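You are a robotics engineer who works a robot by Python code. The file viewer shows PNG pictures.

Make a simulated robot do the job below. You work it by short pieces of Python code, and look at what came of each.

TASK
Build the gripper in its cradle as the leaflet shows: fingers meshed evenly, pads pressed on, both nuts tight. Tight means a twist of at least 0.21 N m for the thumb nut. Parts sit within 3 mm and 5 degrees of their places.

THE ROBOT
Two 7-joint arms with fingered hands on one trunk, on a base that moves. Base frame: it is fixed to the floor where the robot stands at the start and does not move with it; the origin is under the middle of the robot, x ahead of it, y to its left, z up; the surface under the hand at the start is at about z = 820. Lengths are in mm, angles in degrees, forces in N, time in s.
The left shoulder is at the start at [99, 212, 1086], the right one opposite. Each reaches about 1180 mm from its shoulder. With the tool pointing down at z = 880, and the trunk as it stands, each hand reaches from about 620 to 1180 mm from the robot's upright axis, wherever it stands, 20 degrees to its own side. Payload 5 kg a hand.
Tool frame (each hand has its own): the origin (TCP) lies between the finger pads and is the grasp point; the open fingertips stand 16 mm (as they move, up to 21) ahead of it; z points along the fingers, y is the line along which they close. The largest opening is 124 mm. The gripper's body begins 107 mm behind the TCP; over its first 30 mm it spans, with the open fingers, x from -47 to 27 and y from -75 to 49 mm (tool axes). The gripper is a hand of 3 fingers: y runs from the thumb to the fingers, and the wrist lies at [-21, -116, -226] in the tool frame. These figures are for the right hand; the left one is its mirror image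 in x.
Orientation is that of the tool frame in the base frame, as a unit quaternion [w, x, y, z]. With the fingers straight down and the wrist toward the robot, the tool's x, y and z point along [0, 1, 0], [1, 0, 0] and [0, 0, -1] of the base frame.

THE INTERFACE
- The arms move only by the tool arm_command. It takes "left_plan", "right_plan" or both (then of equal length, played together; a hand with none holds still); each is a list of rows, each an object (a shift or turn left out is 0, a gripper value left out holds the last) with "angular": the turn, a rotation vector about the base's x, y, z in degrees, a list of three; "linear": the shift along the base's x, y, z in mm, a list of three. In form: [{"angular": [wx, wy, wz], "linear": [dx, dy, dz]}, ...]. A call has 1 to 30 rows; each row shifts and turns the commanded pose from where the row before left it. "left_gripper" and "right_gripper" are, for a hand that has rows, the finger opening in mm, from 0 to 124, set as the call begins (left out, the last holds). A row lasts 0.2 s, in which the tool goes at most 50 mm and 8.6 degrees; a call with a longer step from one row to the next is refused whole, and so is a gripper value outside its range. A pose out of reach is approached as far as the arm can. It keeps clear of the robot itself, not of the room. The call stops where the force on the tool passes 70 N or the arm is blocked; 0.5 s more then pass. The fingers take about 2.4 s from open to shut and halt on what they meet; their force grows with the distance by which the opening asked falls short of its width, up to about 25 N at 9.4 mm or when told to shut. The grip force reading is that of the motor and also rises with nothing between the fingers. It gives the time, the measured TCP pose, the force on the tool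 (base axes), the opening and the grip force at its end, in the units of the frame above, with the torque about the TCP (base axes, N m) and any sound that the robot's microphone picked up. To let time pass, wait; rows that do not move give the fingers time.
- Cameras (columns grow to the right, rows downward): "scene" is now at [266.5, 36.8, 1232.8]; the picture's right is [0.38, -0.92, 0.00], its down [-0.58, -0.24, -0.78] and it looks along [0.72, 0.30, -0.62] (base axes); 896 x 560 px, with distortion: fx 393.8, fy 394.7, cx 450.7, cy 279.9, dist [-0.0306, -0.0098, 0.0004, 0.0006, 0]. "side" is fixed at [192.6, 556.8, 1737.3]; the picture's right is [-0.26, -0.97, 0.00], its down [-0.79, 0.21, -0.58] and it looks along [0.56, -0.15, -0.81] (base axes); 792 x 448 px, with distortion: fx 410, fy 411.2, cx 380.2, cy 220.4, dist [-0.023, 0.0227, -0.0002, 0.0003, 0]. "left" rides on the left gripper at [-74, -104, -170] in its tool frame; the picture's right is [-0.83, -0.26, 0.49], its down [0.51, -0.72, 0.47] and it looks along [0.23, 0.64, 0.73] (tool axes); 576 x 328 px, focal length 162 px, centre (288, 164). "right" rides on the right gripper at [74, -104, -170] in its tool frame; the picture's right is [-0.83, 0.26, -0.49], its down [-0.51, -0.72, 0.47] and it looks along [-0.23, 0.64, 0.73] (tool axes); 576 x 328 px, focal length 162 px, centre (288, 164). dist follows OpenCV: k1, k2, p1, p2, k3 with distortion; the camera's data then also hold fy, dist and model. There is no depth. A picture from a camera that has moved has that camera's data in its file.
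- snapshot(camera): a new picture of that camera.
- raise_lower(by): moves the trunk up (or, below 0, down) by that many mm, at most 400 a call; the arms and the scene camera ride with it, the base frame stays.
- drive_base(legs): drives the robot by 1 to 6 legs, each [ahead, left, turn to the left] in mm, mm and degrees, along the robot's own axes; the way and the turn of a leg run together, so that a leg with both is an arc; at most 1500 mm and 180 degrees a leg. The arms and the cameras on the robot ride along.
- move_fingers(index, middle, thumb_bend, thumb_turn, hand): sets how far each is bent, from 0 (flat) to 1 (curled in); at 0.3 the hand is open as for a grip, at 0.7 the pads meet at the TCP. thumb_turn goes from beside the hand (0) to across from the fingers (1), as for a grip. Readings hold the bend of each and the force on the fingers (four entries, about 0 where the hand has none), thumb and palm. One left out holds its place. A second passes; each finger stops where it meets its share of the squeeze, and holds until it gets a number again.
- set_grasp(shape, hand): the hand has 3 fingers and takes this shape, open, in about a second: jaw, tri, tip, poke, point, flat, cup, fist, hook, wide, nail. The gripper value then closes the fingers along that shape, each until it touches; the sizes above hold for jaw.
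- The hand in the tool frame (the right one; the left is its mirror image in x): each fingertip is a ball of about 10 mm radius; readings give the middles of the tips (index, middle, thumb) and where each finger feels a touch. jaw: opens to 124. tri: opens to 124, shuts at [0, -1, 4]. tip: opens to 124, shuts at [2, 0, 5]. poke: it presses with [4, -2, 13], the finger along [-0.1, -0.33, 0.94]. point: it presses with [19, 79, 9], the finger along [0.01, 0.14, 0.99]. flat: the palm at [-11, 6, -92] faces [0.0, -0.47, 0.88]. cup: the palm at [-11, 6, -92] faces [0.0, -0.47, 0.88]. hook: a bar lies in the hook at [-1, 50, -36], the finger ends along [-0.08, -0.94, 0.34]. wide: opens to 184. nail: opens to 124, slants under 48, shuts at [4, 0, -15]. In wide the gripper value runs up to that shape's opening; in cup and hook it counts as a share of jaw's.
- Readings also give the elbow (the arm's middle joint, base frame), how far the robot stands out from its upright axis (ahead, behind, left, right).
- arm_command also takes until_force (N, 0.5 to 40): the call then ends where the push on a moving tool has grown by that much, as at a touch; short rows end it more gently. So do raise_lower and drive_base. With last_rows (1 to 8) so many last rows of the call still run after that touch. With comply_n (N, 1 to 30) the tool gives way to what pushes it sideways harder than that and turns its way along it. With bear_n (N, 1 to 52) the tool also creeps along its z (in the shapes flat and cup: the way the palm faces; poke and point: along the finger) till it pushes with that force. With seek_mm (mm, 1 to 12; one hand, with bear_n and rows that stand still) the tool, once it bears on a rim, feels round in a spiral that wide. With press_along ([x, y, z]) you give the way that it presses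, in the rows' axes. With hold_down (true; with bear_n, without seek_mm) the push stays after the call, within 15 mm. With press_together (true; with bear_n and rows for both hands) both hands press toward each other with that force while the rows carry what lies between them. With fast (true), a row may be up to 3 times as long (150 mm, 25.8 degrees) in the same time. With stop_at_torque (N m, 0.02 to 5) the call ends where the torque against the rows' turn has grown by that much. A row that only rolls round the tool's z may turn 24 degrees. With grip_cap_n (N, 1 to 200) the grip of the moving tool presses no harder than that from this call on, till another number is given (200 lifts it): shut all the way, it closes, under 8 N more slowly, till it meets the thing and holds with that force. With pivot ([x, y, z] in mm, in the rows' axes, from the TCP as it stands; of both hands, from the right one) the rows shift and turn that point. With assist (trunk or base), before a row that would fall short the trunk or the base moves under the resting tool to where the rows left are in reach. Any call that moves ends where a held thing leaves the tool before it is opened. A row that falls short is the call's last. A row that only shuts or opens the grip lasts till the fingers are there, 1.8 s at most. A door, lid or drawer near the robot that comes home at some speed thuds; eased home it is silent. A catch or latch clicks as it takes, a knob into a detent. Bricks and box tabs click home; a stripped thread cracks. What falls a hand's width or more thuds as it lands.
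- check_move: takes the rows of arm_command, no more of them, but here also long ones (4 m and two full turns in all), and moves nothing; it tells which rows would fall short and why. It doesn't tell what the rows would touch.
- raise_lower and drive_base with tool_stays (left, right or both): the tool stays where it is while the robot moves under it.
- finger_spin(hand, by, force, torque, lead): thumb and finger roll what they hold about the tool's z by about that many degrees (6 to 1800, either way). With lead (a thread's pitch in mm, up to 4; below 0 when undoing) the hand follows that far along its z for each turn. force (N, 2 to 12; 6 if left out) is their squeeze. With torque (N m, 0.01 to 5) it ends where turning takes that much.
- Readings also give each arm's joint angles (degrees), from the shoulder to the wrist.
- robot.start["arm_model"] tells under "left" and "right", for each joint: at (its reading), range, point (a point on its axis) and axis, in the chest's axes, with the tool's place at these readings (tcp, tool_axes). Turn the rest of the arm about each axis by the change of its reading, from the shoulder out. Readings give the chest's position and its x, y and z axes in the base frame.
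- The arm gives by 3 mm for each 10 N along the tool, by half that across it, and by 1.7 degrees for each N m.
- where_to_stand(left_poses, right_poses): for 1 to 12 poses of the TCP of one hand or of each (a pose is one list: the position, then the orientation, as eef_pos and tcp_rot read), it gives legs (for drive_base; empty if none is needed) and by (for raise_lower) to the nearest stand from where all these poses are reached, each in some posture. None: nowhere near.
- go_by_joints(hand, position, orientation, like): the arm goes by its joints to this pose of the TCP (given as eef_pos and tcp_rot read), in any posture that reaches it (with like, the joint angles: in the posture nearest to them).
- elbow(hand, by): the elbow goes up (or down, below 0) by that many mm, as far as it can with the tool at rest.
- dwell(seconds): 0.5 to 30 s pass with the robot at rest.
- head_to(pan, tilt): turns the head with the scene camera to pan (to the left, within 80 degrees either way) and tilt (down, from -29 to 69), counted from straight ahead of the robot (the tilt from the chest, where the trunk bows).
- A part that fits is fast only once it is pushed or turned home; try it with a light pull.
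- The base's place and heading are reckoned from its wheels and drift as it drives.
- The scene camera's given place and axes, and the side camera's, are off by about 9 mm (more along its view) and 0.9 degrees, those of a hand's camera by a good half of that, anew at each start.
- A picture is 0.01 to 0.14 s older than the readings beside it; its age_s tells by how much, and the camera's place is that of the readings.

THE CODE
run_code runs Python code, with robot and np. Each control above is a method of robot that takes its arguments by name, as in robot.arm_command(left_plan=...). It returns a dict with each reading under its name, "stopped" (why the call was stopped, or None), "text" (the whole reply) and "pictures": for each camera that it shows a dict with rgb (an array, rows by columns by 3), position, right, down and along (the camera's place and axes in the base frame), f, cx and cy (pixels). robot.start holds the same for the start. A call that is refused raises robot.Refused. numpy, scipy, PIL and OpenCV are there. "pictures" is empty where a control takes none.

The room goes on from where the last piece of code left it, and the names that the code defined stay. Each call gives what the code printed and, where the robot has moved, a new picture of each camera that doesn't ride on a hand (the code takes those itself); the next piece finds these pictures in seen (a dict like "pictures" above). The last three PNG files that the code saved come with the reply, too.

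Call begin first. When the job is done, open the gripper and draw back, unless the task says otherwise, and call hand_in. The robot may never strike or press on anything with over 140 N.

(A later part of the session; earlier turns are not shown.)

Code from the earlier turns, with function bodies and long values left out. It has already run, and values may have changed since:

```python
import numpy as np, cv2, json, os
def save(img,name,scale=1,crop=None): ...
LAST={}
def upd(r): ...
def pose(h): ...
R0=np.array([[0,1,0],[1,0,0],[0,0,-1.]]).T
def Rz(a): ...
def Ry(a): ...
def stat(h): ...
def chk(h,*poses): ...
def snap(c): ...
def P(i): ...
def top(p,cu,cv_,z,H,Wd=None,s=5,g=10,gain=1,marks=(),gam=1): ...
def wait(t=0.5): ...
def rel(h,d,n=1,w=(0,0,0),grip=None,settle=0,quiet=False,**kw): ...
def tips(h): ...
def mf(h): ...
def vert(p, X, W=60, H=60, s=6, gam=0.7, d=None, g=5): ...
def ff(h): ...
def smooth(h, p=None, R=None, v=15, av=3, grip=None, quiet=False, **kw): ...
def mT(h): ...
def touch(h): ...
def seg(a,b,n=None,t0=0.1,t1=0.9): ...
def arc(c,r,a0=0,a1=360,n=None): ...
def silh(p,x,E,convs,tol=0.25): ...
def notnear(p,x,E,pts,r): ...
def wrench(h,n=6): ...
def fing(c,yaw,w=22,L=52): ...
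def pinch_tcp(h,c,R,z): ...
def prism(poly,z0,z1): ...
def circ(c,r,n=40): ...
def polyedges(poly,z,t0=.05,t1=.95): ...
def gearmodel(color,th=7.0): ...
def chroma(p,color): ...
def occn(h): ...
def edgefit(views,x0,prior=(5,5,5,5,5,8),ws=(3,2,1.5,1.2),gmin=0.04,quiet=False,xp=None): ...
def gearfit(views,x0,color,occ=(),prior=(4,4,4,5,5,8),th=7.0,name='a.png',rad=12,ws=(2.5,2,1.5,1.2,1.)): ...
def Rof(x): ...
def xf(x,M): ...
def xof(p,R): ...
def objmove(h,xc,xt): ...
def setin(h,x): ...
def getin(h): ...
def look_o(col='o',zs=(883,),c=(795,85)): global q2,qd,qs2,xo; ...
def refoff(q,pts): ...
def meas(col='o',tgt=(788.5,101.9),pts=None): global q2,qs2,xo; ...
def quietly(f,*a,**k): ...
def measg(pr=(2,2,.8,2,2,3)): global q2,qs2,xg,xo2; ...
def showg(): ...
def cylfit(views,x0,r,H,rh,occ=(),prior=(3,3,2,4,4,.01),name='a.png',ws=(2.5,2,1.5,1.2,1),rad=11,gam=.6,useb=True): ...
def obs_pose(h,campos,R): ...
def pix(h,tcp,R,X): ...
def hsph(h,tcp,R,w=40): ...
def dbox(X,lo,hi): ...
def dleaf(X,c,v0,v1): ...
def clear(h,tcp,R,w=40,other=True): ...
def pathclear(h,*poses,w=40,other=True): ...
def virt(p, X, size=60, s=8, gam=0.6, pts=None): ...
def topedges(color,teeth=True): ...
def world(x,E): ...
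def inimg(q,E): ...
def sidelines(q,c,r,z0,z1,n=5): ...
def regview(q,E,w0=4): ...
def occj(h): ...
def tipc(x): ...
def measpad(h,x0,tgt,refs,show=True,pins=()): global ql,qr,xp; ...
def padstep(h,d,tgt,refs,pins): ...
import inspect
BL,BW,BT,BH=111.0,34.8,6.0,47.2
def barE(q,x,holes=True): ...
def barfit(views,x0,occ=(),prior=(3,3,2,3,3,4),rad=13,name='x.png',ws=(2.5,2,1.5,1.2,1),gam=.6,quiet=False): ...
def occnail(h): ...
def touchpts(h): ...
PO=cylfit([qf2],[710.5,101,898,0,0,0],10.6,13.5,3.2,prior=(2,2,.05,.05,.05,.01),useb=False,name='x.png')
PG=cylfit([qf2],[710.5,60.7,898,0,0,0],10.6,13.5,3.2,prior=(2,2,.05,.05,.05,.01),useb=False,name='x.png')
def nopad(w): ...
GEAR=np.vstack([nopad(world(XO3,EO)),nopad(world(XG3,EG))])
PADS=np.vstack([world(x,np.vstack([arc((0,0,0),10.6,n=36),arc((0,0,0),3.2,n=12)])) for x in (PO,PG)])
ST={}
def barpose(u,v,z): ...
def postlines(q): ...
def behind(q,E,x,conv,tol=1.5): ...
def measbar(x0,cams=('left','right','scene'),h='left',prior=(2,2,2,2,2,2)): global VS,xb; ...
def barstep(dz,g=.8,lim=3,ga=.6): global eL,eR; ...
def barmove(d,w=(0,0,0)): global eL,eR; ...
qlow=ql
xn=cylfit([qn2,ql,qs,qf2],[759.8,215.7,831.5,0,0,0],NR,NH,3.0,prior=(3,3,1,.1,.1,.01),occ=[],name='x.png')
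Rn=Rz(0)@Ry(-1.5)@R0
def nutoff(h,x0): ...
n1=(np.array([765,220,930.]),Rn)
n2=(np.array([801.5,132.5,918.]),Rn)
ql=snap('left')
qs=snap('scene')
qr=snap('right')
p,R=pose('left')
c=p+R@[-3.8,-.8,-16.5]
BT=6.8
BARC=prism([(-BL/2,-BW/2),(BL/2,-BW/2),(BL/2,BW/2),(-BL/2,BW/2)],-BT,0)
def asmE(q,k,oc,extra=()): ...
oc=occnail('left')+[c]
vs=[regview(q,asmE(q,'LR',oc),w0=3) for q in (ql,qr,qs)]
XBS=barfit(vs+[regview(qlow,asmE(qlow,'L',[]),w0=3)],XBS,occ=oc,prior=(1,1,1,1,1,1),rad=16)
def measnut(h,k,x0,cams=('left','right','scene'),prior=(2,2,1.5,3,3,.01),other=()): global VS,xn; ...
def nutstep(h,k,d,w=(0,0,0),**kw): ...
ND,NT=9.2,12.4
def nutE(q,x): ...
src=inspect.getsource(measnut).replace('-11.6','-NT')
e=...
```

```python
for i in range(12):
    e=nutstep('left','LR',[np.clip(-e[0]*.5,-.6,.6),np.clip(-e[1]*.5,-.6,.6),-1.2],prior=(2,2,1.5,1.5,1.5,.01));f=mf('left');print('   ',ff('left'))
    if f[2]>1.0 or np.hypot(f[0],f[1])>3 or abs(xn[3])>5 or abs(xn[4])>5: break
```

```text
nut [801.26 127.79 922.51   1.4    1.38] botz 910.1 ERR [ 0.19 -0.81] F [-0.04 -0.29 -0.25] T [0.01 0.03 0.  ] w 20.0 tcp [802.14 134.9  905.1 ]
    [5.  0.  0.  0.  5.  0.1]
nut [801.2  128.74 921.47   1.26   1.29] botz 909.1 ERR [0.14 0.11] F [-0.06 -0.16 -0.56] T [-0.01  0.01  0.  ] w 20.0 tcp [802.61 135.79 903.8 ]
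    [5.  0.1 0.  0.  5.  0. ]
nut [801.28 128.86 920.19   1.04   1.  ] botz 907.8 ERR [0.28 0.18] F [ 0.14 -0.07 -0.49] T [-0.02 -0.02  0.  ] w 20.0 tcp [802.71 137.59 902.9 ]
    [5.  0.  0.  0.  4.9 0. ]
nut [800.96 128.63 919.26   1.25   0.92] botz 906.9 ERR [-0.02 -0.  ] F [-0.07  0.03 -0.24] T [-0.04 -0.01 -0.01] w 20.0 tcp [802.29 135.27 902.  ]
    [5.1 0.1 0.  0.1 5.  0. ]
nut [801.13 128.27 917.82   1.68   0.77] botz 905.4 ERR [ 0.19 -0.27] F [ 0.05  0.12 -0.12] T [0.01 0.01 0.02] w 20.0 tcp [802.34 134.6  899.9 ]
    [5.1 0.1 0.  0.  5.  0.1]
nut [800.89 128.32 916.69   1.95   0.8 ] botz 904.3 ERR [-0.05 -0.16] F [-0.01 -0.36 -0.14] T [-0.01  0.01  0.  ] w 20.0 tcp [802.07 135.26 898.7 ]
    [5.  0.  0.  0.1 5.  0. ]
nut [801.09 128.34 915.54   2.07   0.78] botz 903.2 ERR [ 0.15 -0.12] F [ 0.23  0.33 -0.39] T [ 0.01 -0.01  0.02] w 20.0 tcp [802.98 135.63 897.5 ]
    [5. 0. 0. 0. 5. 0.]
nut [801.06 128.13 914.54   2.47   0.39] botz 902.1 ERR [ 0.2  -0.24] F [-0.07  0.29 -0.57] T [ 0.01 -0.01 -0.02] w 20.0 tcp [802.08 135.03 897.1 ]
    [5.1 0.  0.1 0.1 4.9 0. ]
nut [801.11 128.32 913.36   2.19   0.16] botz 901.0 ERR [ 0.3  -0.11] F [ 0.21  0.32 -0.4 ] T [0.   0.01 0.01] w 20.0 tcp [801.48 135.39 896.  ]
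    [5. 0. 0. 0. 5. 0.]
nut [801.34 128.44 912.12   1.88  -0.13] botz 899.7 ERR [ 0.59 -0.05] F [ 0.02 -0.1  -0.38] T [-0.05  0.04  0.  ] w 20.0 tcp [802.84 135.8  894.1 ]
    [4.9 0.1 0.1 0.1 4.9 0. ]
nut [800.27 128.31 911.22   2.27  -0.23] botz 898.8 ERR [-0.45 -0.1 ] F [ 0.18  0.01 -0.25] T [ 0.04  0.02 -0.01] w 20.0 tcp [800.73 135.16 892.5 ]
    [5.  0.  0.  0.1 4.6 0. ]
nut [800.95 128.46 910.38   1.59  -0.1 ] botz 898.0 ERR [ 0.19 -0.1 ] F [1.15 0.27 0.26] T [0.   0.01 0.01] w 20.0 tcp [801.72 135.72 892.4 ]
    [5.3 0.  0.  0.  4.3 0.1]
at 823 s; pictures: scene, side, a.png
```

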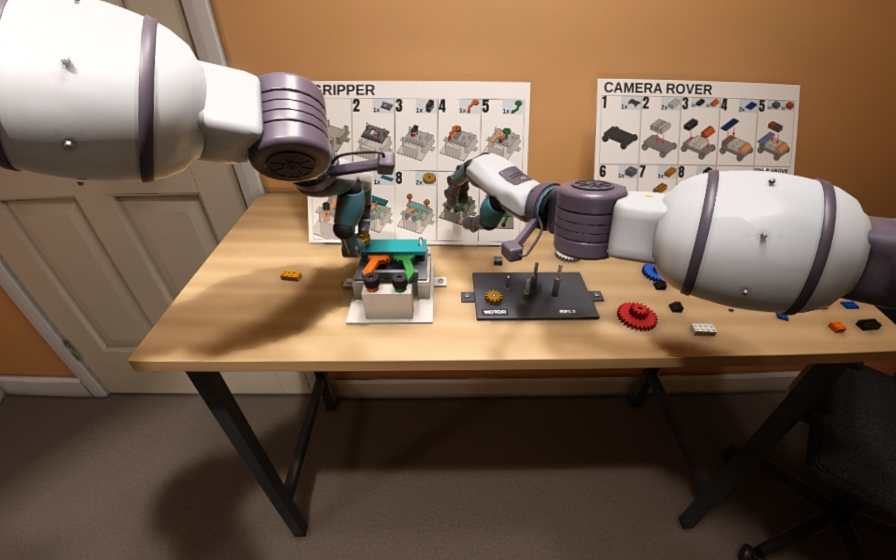

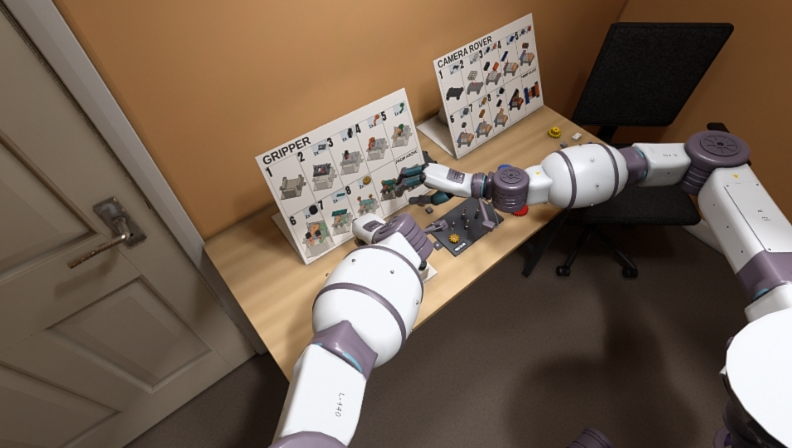

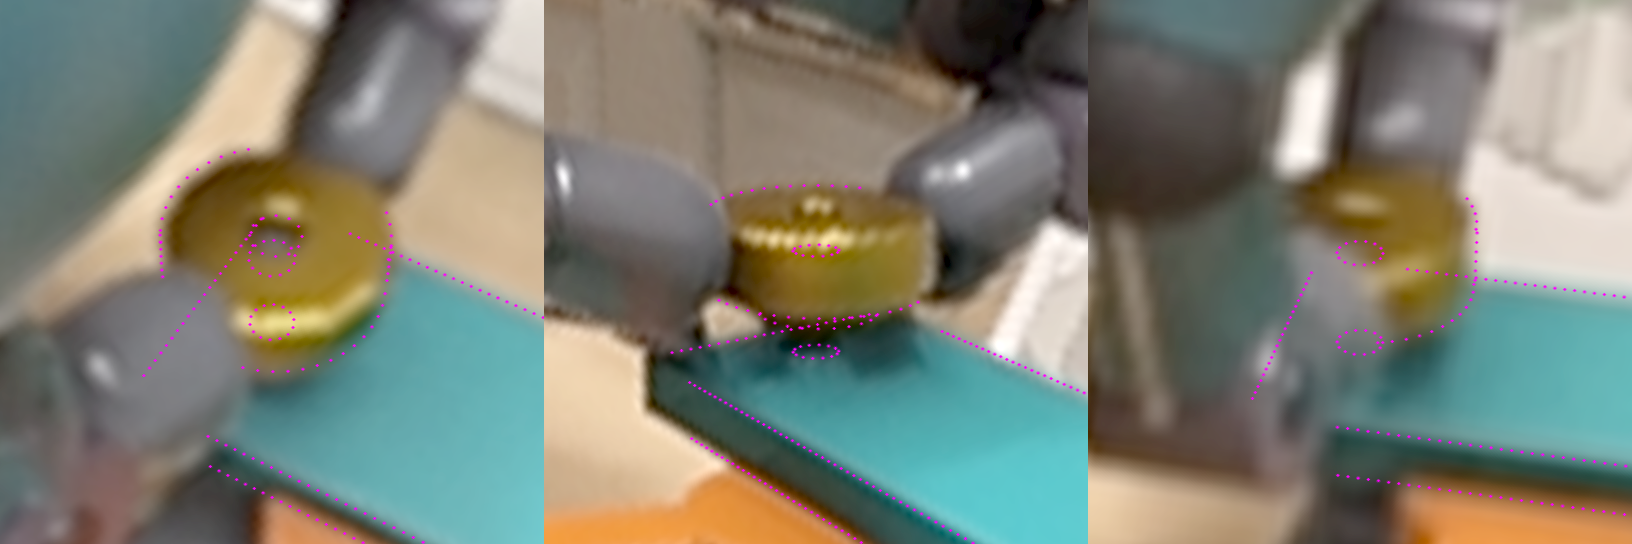

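```python
for i in range(7):
    f=mf('left');df=ff('left')[0]-ff('left')[4]
    e=nutstep('left','R',[np.clip(df*.4,-.6,.6),np.clip(f[1]*.3,-.4,.4),-1.0],prior=(2,2,1.5,1.5,1.5,.01)) if False else None
    p0=pose('left')[0];rel('left',[np.clip(df*.4,-.6,.6),np.clip(f[1]*.3,-.4,.4),-1.0],settle=4,quiet=True);x0=xn.copy();x0[2]+=(pose('left')[0]-p0)[2]*.5
    e=measnut('left','LR',x0,prior=(1,1,1.5,1.5,1.5,.01));f=mf('left');print('   ',ff('left'),touch('left'))
    if f[2]>1.5 or np.hypot(f[0],f[1])>3 or abs(xn[3])>5 or abs(xn[4])>5: break
```

```text
nut [801.07 128.46 910.27   1.34  -0.07] botz 897.9 ERR [ 0.31 -0.15] F [ 0.57 -1.06  1.46] T [-0.   -0.01 -0.03] w 20.4 tcp [801.02 137.42 891.8 ]
    [5.6 0.  0.  0.1 4.9 0.1] left_touch: [[-5.1, 12.2, -14.8], -, [-2.5, -14.1, -16.3]]
nut [801.07 128.45 910.29   1.39  -0.08] botz 897.9 ERR [ 0.31 -0.16] F [ 0.74 -0.3   3.4 ] T [-0.    0.02 -0.02] w 20.4 tcp [800.98 137.33 891.3 ]
    [6.1 0.1 0.1 0.  5.2 0. ] left_touch: [[-5.4, 11.5, -15.2], -, [-3.1, -13.7, -15.5]]
at 825 s; pictures: scene, side, a.png
```

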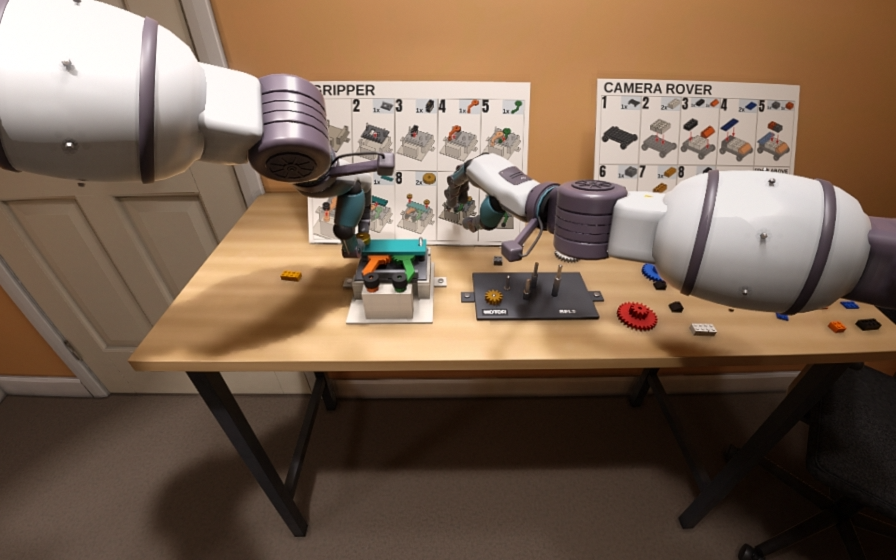

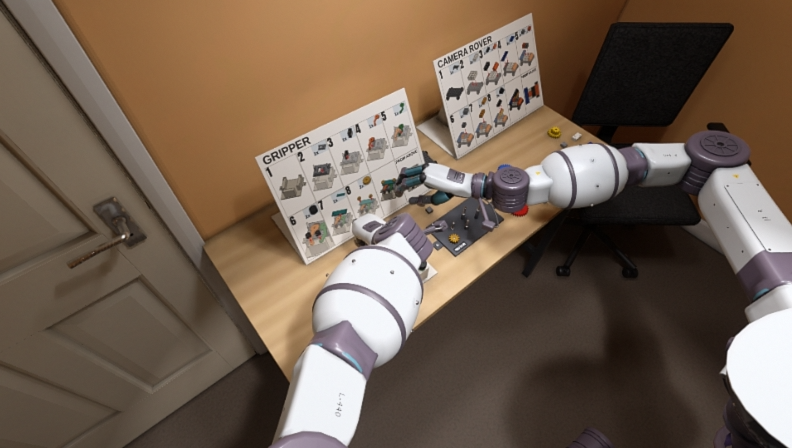

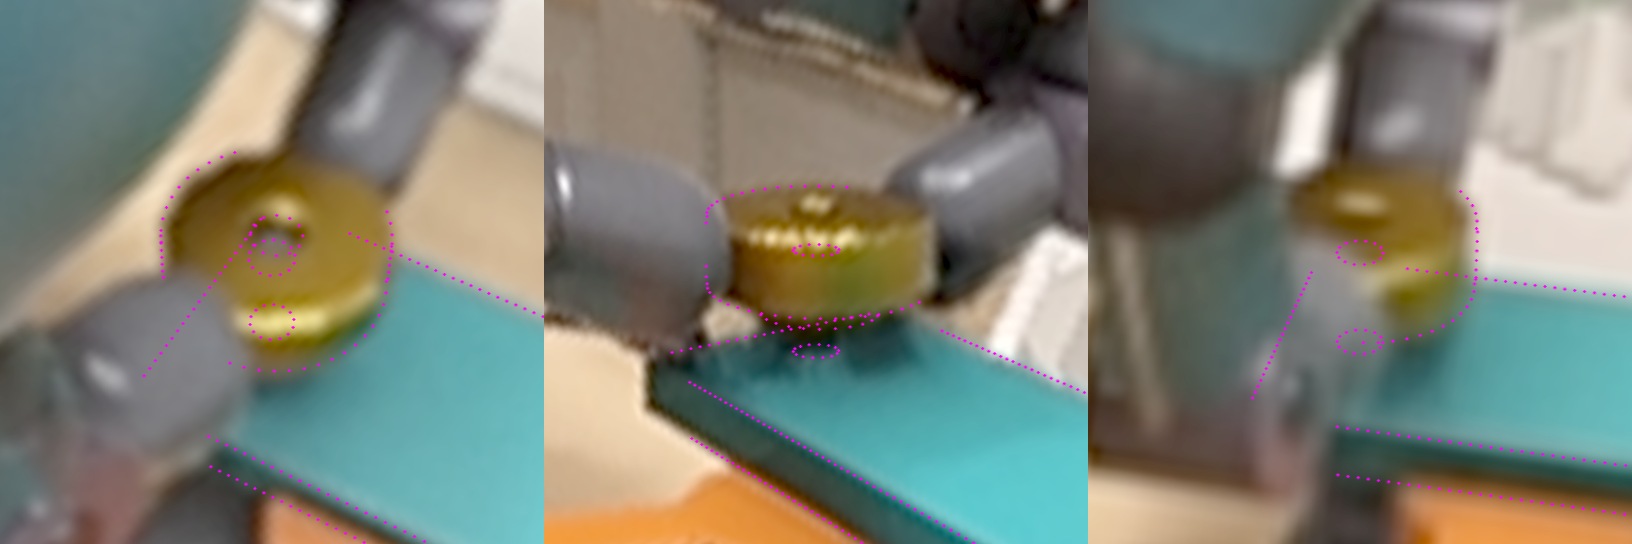

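```python
rel('left',[0.3,0,0.8],settle=3);print(mf('left'))
r=upd(robot.finger_spin(hand='left',by=180,force=6,torque=0.12,lead=1.0));print(r['text'])
wait(.5)
e=measnut('left','LR',xn,prior=(1,1,1.5,1.5,1.5,.01))
```

```text
left p [801.35 137.18 891.3 ] yaw 0.1 tilt 1.6 F [-0.92  0.38  1.5 ] T [-0.02 -0.   -0.01] w 21.1 g 6.0 ff [6.1, 0.0, 0.0, 0.0, 7.1, 0.0] stop None
[-1.04  0.11  2.48]
t: 842.7
left_eef_pos: [688.4, 434.0, 890.7]
left_tcp_rot: [0.009, 0.555, 0.832, 0.011]
left_force: [-0.1, -0.3, 0.2]
left_ft_torque: [0.01, -0.02, 0.0]
left_width: 29.4
left_grasp_force: 0.1
left_shape: nail
left_bend: [0.72, 0.95, 0.5, 1.0]
left_finger forces: [0.0, 0.1, 0.0, 0.0, 0.0, 0.0]
left_fingertips: [[-5.6, 22.6, -15.1], [12.7, -4.5, -61.1], [-0.8, -26.2, -16.4]]
left_joint angles: [-24.0, 139.8, 54.3, 110.3, 65.9, -54.7, 80.0]
left_elbow: [218.1, 631.2, 1261.3]
right_eef_pos: [824.2, 306.2, 914.6]
right_tcp_rot: [0.106, 0.275, 0.892, 0.343]
right_force: [0.2, -0.4, 0.4]
right_ft_torque: [0.0, 0.03, 0.02]
right_width: 25.0
right_grasp_force: 0.0
right_shape: tri
right_bend: [0.62, 0.62, 0.62, 1.0]
right_finger forces: [0.0, 0.0, 0.0, 0.1, 0.0, 0.0]
right_fingertips: [[12.3, 22.1, 4.4], [-11.8, 22.5, 4.9], [0.4, -22.1, 2.2]]
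right_joint angles: [122.6, 48.2, -96.0, 107.9, 4.4, -27.1, 85.2]
right_elbow: [620.0, -333.8, 1068.0]
trunk travel left (down, up): [-275.0, 288.0]
robot x, y, heading: [3.0, 1.1, 22.4]
stands out: [923.0, 297.0, 591.0, 627.0]
chest position: [76.4, 31.5, 1100.0]
chest axes: [[0.7458, 0.312, -0.5886], [-0.3859, 0.9225, 0.0], [0.543, 0.2272, 0.8085]]
head pan, tilt: [0.1, 37.9]
fingers rolled: 179.0
strokes: 8
nut [801.07 128.24 909.75   1.07  -0.05] botz 897.4 ERR [ 0.31 -0.43] F [-0.22 -0.05 -0.07] T [ 0.   -0.02 -0.01] w 30.4 tcp [802.32 136.12 890.8 ]
at 843 s; pictures: scene, side, a.png
```

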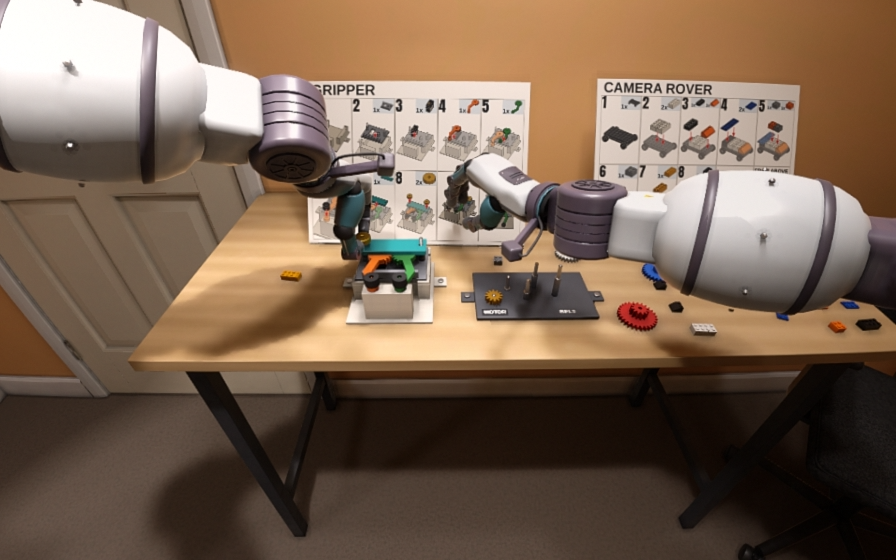

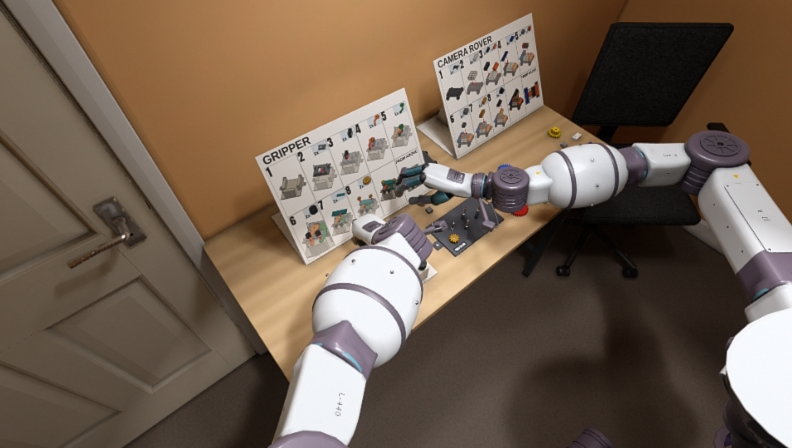

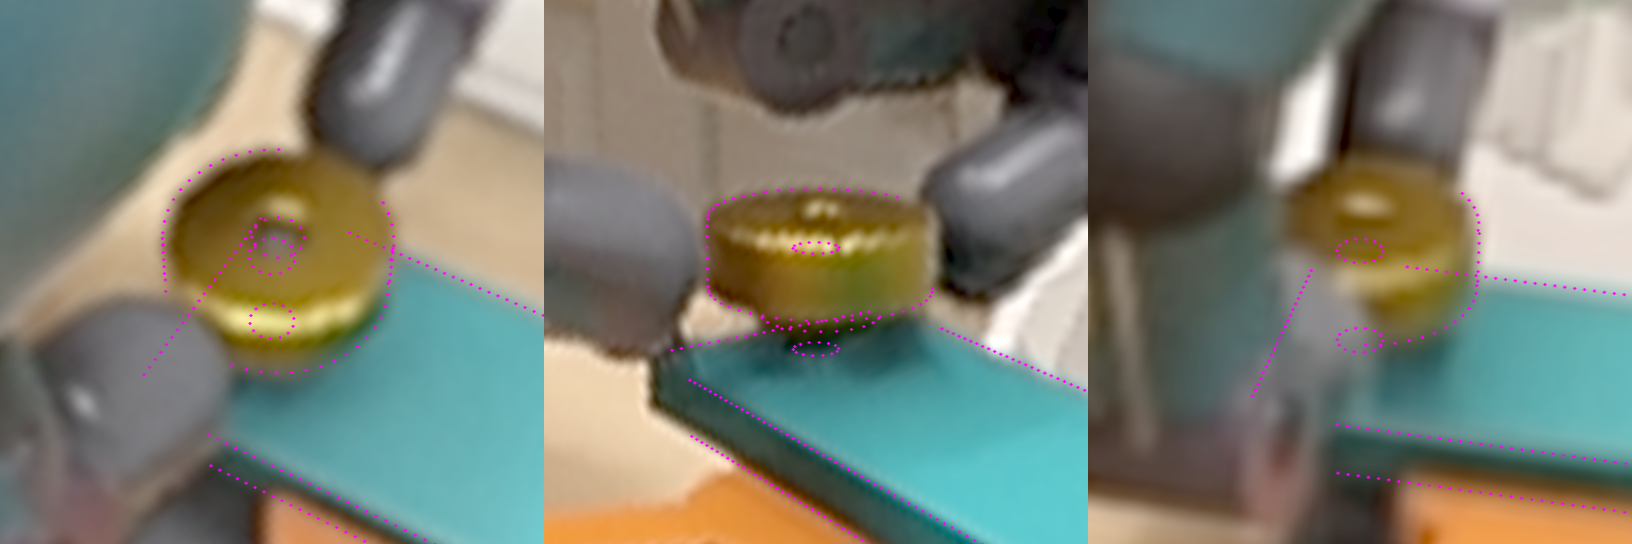

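```python
def spin(h,**kw):
    r=upd(robot.finger_spin(hand=h,**kw));L=r['text'].split('\n')
    print([l for l in L if not l.startswith(('left_','right_','trunk','robot x','stands','chest','head'))],'stopped',r.get('stopped'));stat(h);return r
r=spin('left',by=660,force=6,torque=0.12,lead=0.75)
wait(.5);x0=xn.copy();x0[2]-=1.9
e=measnut('left','LR',x0,prior=(1,1,1.5,1.5,1.5,.01));print(tips('left'))
```

```text
['t: 887.4', 'fingers rolled: 659.0', 'strokes: 21'] stopped None
left p [801.92 136.72 888.7 ] yaw 0.1 tilt 1.6 F [0.55 0.53 0.7 ] T [-0.02  0.01 -0.03] w 29.1 g 0.0 ff [0.0, 0.0, 0.1, 0.1, 0.1, 0.1] stop None
nut [800.62 128.55 907.47   1.09   0.07] botz 895.1 ERR [-0.17 -0.12] F [ 0.3   0.22 -0.1 ] T [-0.01 -0.02 -0.01] w 32.5 tcp [802.01 136.69 888.7 ]
[[827.22 132.52 903.03]
 [796.01 149.64 945.42]
 [774.53 133.64 905.34]]
at 888 s; pictures: scene, side, a.png
```

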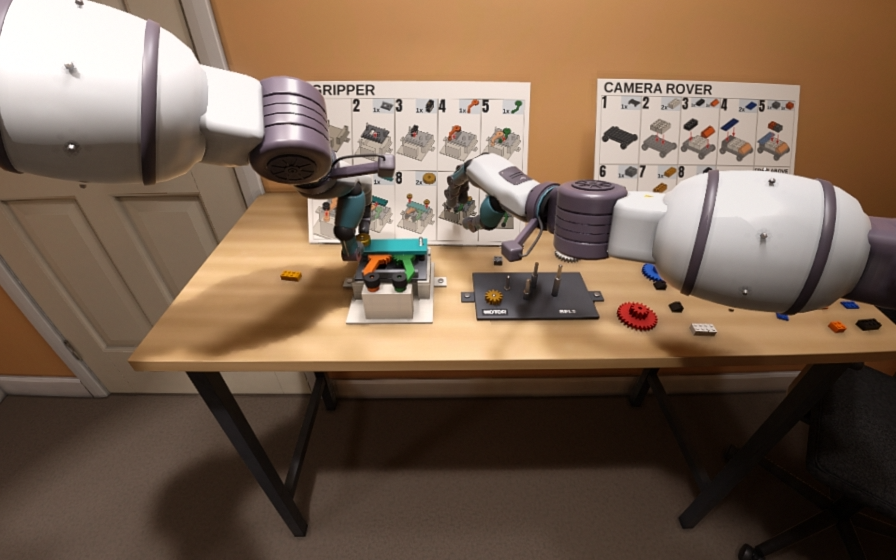

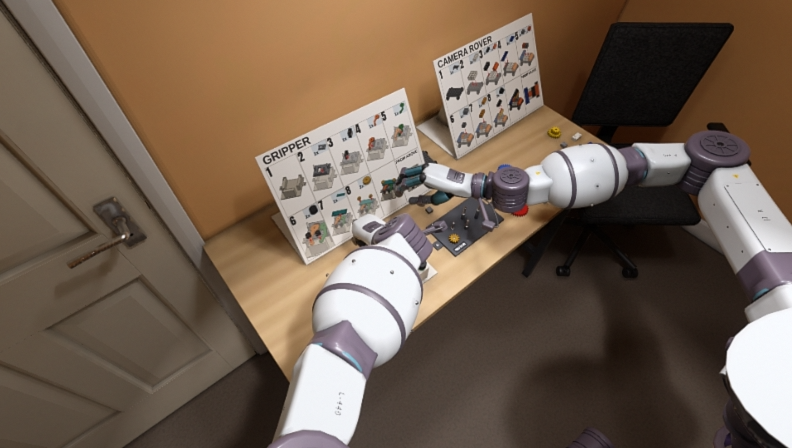

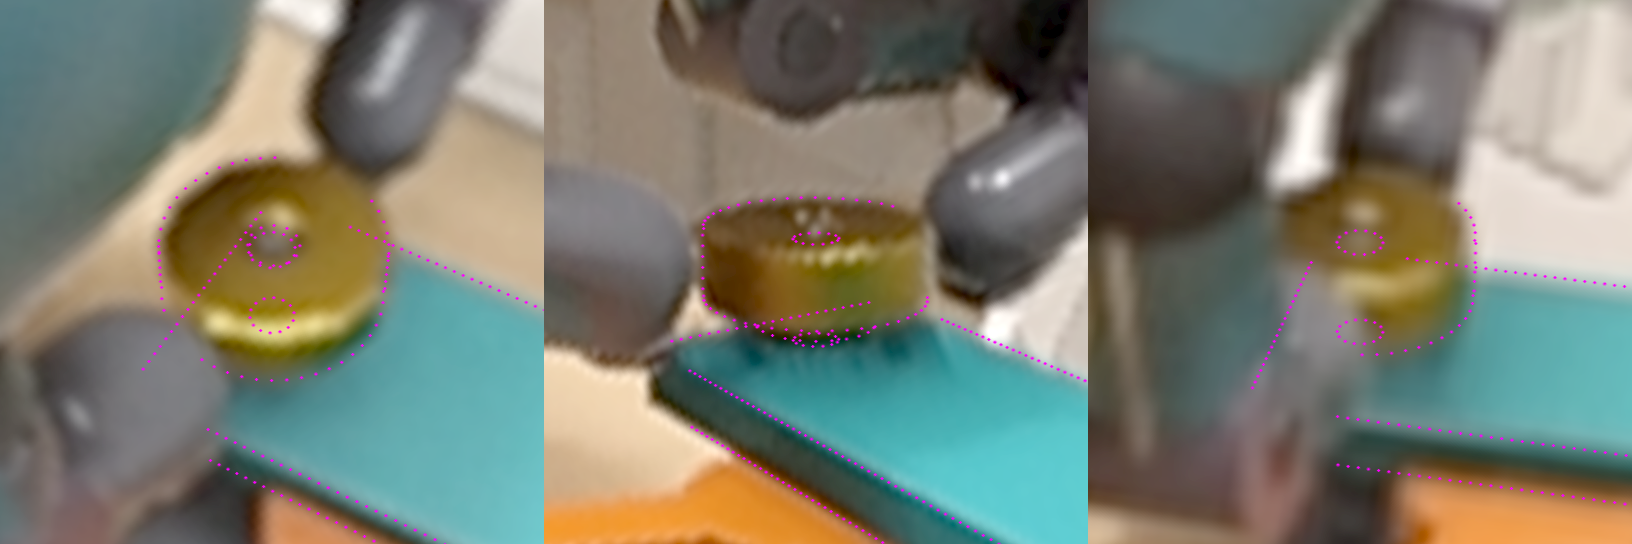

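```python
rel('left',[-0.4,-0.8,0.5],settle=3,quiet=True)
r=spin('left',by=900,force=6,torque=0.10,lead=0.4)
wait(.5);x0=xn.copy();x0[2]-=2.3
e=measnut('left','LR',x0,prior=(1,1,1.5,1.5,1.5,.01));print(tips('left'))
save(np.hstack([virt(q,[801,110,893],90,7,gam=.6) for q in VS[1:]]),'b.png')
```

```text
['t: 925.8', 'fingers rolled: 313.0', 'strokes: 11', 'stopped: the twist at the wrist rose to the torque asked for'] stopped the twist at the wrist rose to the torque asked for
left p [802.7  135.21 887.1 ] yaw -14.0 tilt 1.3 F [1.12 0.08 0.1 ] T [ 0.    0.   -0.03] w 35.7 g 0.0 ff [0.1, 0.0, 0.0, 0.1, 0.1, 0.0] stop the twist at the wrist rose to the torque asked for
nut [801.05 128.85 906.82   1.01  -0.39] botz 894.4 ERR [0.36 0.16] F [-0.19  0.06 -0.02] T [ 0.    0.03 -0.03] w 35.7 tcp [802.7  135.21 887.2 ]
[[828.57 123.73 901.94]
 [801.13 149.1  943.88]
 [773.16 139.41 903.44]]
at 926 s; pictures: scene, side, a.png, b.png
```

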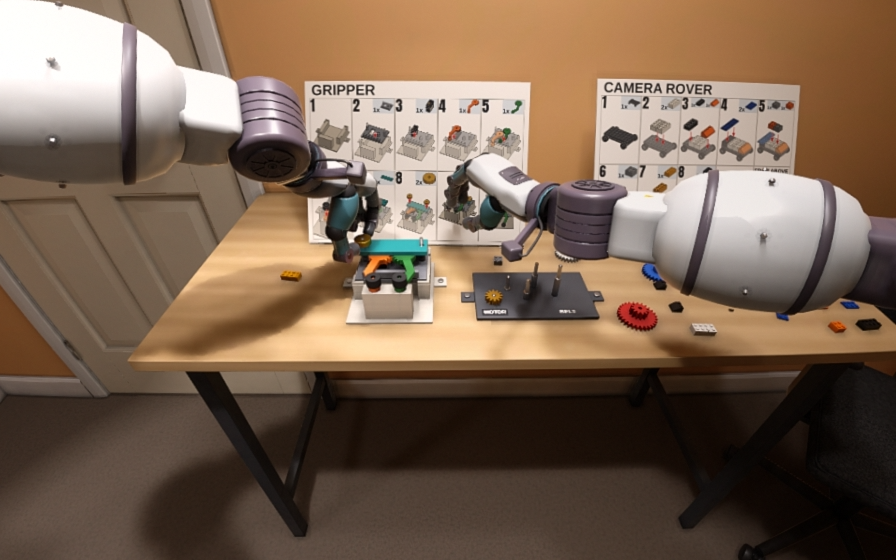

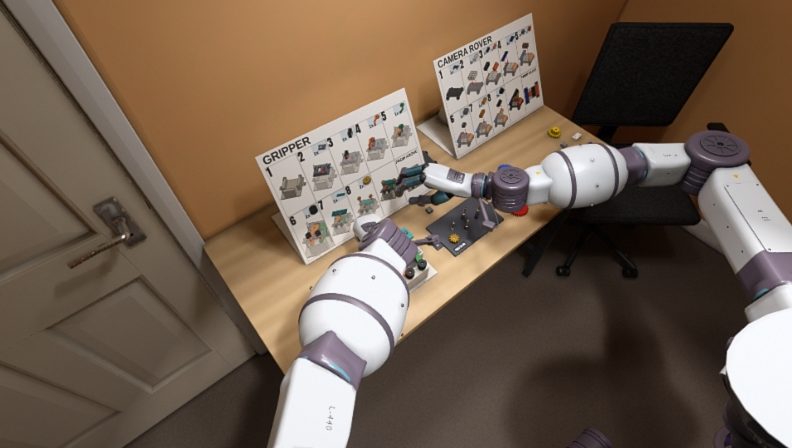

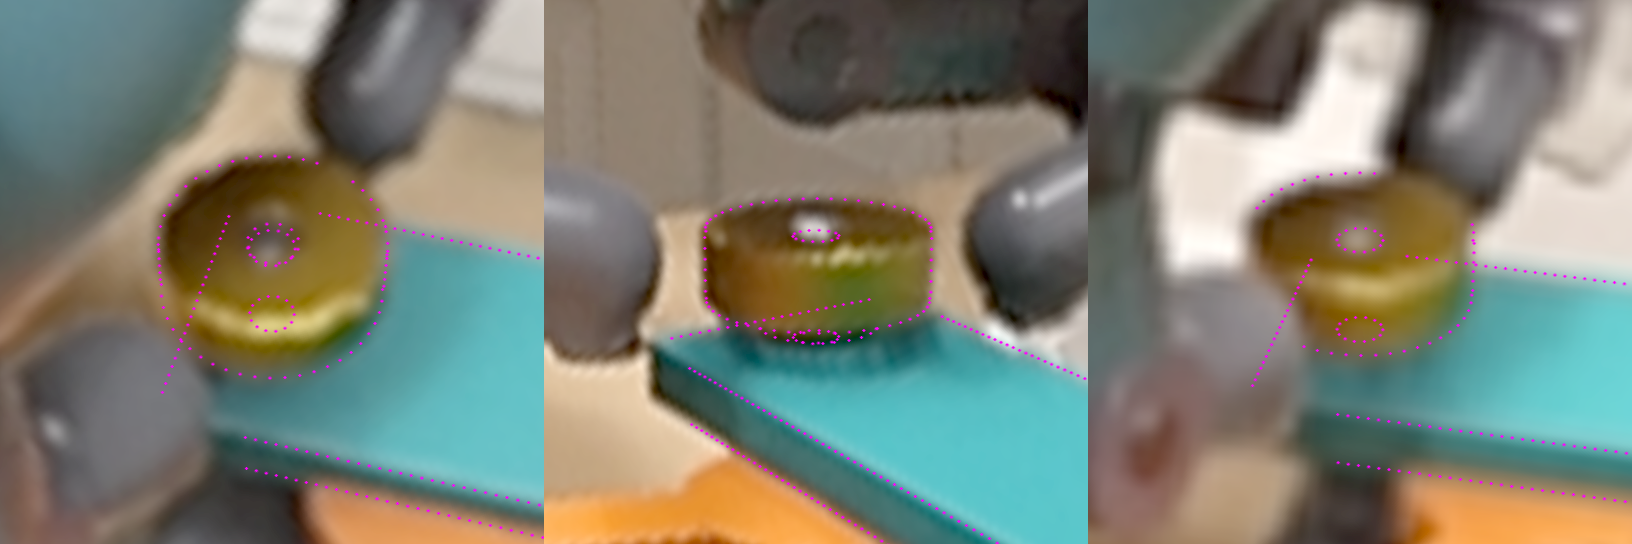

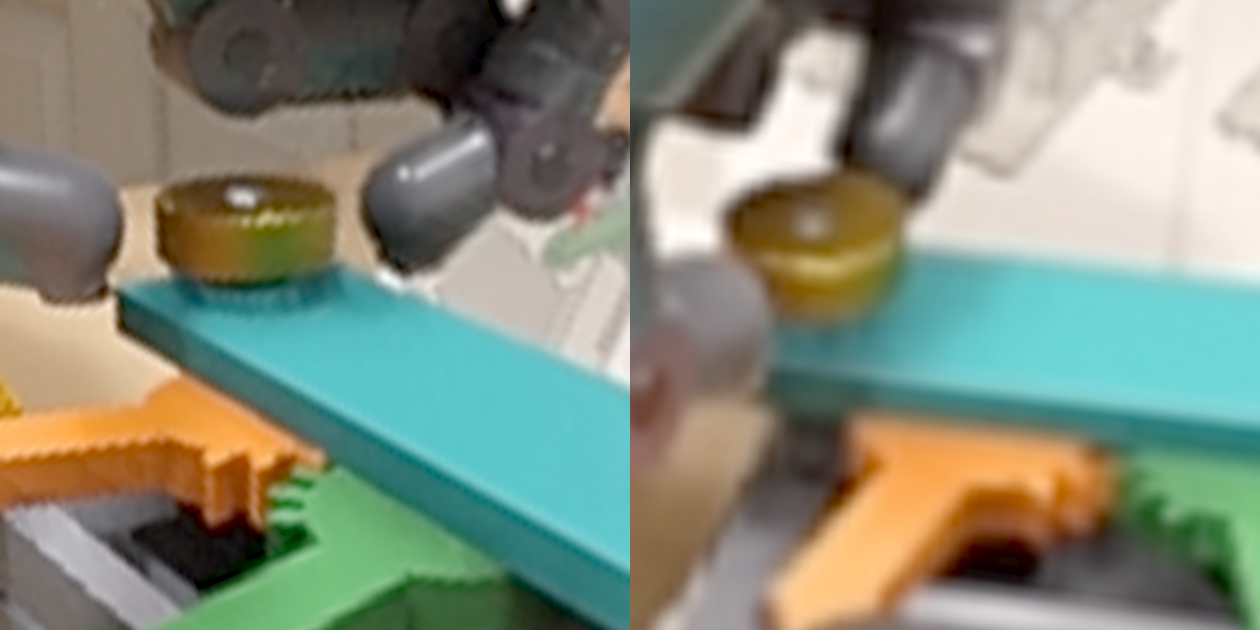

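```python
smooth('left',pose('left')[0]+[0,0,45],v=6);wait(.5)
qs=snap('scene');qr=snap('right');ql=snap('left')
oc=occnail('left')
def regstat(q,oc=()):
    E=np.vstack([world(XBS,barE(q,XBS,False)),sidelines(q,ST['R'],5.6,868,880,n=8),sidelines(q,ST['R'],2.7,895,905,n=10)])
    return regview(q,E[notnear(q,np.zeros(6),E,list(oc)+[xn[:3]-[0,0,5]],16)],w0=3)
vs=[regstat(q,oc) for q in (ql,qr,qs)]
for x in (PO,PG): print(quietly(cylfit,vs,x,10.6,13.5,3.2,prior=(2,3,.3,.05,.05,.01),ws=(4,3,2,1.5,1.2),useb=False,occ=oc,name='x.png')[:3]-x[:3])
mk=[(x[0],x[1],10.6) for x in (PO,PG)]
save(np.hstack([top(q,750,82,898,130,130,s=5,marks=mk,gam=.7) for q in (vs[0],vs[2])]),'a.png')
save(np.hstack([vert(q,[*ST['L'][:2],875],56,42,13) for q in vs[1:]]),'b.png')
```

```text
left p [802.93 134.46 931.7 ] yaw -14.0 tilt 1.4 F [0.06 0.41 0.5 ] T [ 0.    0.01 -0.01] w 35.7 g 0.0 ff [0.0, 0.0, 0.0, 0.0, 0.0, 0.0] stop None
[-0.21 -0.42  0.55]
[-0.36  2.79  0.47]
at 930 s; pictures: scene, side, x.png, a.png, b.png
```

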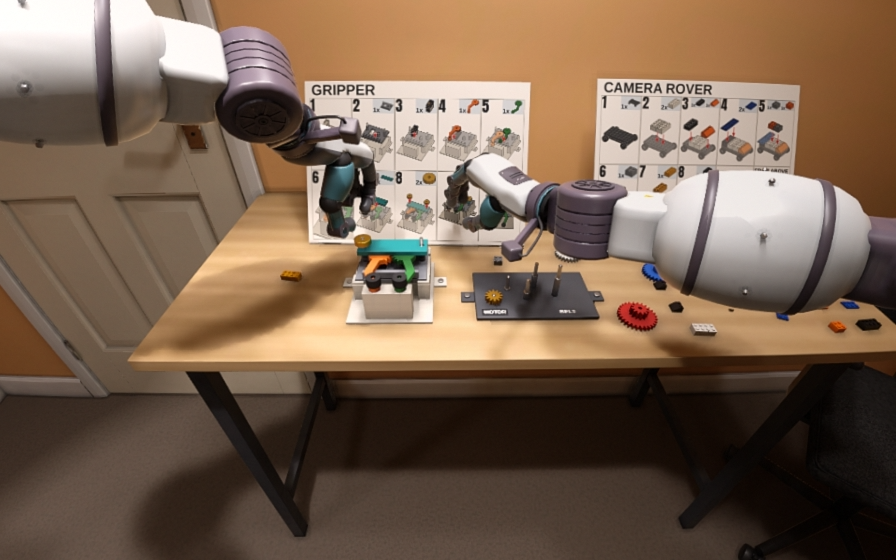

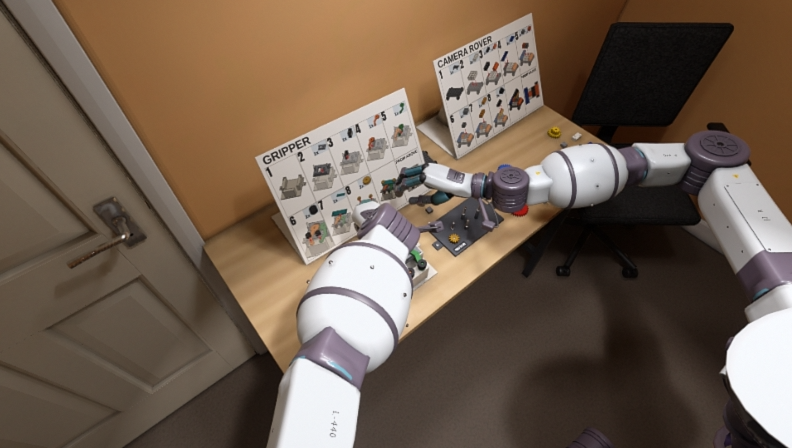

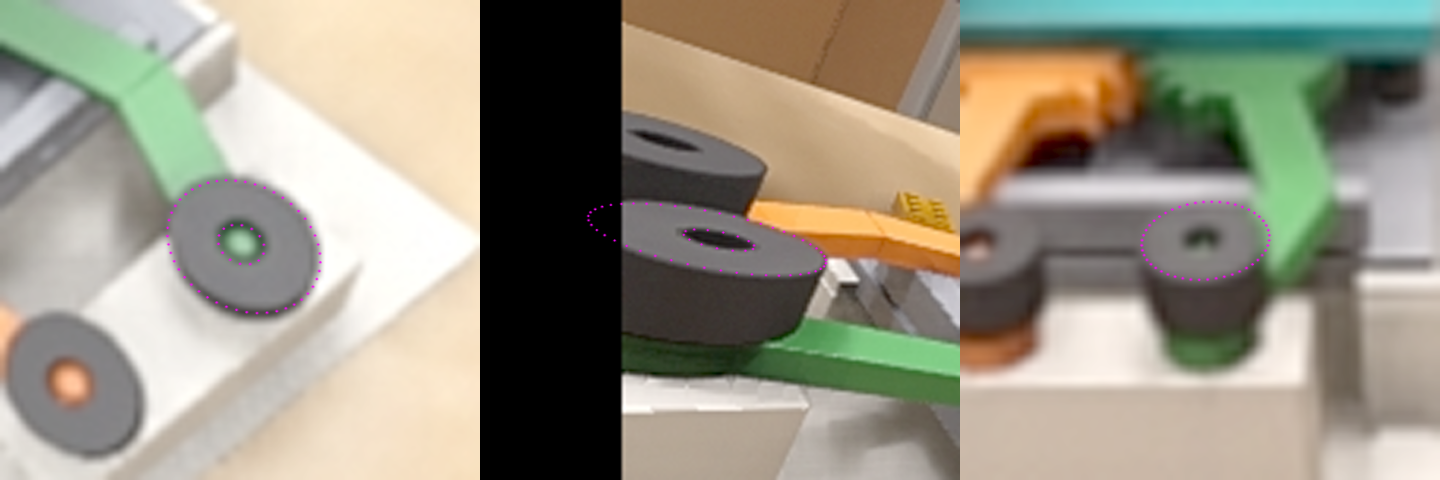

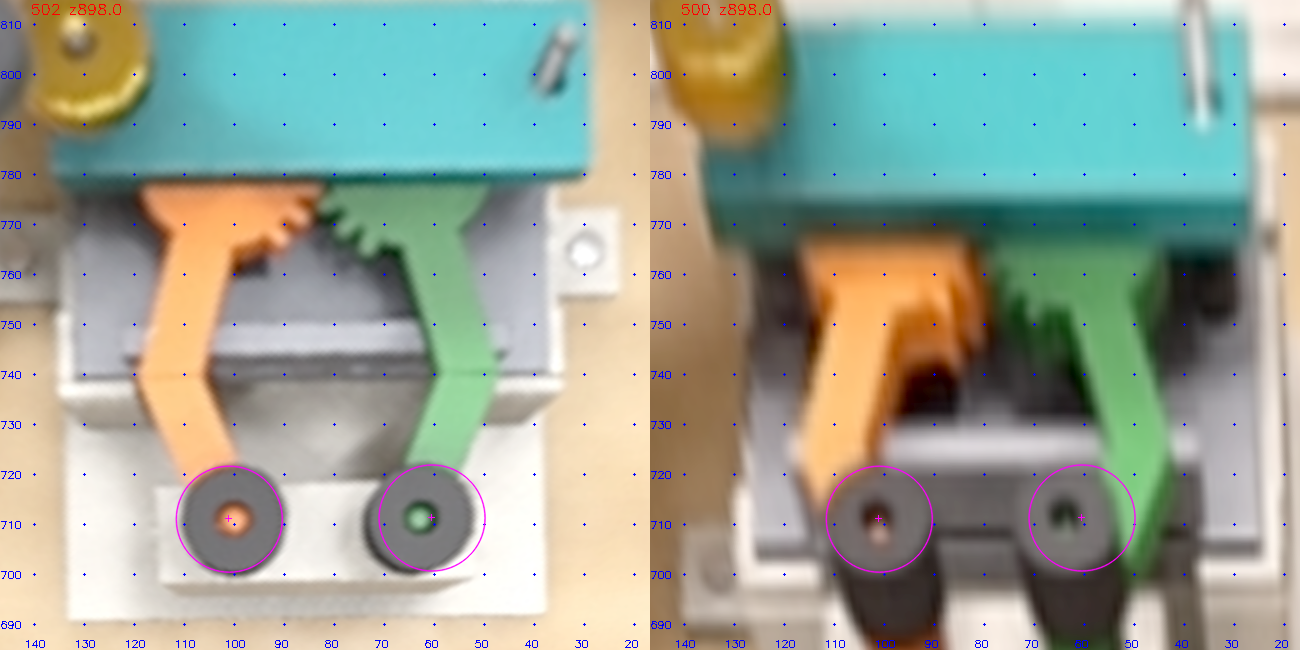

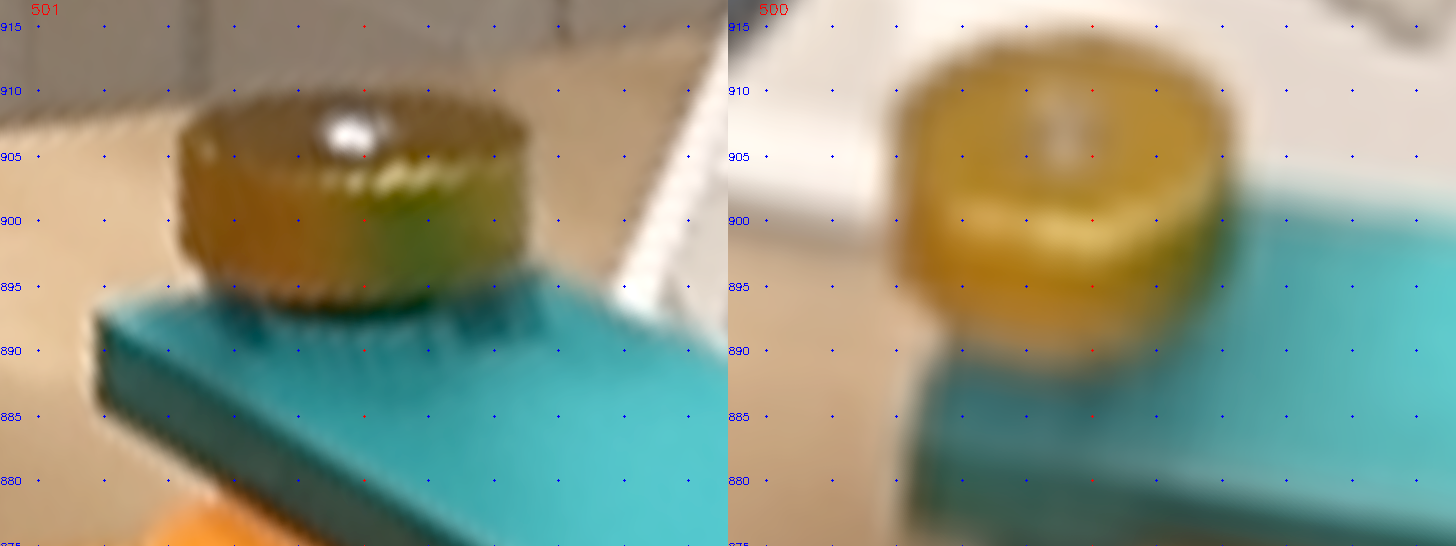

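```python
RLL2=Rz(-26)@Ry(-62)@R0;PLL2=obs_pose('left',(692,212,895),RLL2)
print(PLL2,clear('left',PLL2,RLL2,35),pix('left',PLL2,RLL2,[801,129,892]),pix('left',PLL2,RLL2,[802,35,900]))
l1=(np.array([805,160,975.]),pose('left')[1]);l2=(np.array([810,250,985.]),Rz(-10)@Ry(-20)@R0);l3=(PLL2+[-25,30,60],RLL2);l4=(PLL2,RLL2)
c=pathclear('left',l1,l2,l3,l4,w=35);r=chk('left',l1,l2,l3,l4)
if 'every row is in reach' in r['text'] and c>-3:
    for c in (l1,l2,l3,l4): smooth('left',*c,v=12,av=3)
    wait(.5);ql=snap('left');save(ql['rgb'],'b.png',2);print(ql['position'])
    save(np.hstack([vert(ql,[801,129,870],70,45,12,gam=.6),vert(ql,[802,35,870],70,45,12,gam=.6)]),'a.png')
```

```text
[903.23 191.31 907.02] {'table': (29, 17), 'cradle': (45, 19), 'leaf1': (28, 9), 'leaf2': (464, 5), 'wall': (217, 9), 'other': (165, 5)} [376.15 162.97 120.13] [452.45 110.24 142.37]
{'table': (29, 17), 'cradle': (4, 0), 'leaf1': (28, 9), 'leaf2': (423, 7), 'wall': (217, 9), 'other': (108, 7)}
every row is in reach
left fingertips at the last pose, as now bent (base frame): [[761.0, 520.0, 938.0], [709.0, 540.0, 930.0], [732.0, 523.0, 890.0]]
left p [805.34 159.78 974.8 ] yaw -14.0 tilt 1.4 F [-0.3 -0.2 -1. ] T [0.04 0.01 0.  ] w 35.7 g 0.0 ff [0.0, 0.0, 0.0, 0.0, 0.0, 0.0] stop None
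left p [809.97 250.79 986.2 ] yaw -9.7 tilt 19.8 F [-0.27 -0.65 -0.1 ] T [0.02 0.01 0.  ] w 35.7 g 0.0 ff [0.0, 0.0, 0.0, 0.1, 0.1, 0.0] stop None
left p [876.48 218.77 963.4 ] yaw -26.1 tilt 61.9 F [-0.87  0.25 -0.5 ] T [ 0.03 -0.01  0.  ] w 35.7 g 0.1 ff [0.0, 0.1, 0.0, 0.1, 0.0, 0.0] stop None
left p [904.53 193.78 909.4 ] yaw -26.3 tilt 62.2 F [ 0.29 -0.34  0.  ] T [ 0.01  0.01 -0.03] w 35.7 g 0.2 ff [0.0, 0.0, 0.2, 0.1, 0.0, 0.1] stop None
[698.25 219.71 894.42]
at 942 s; pictures: scene, side, b.png, a.png
```

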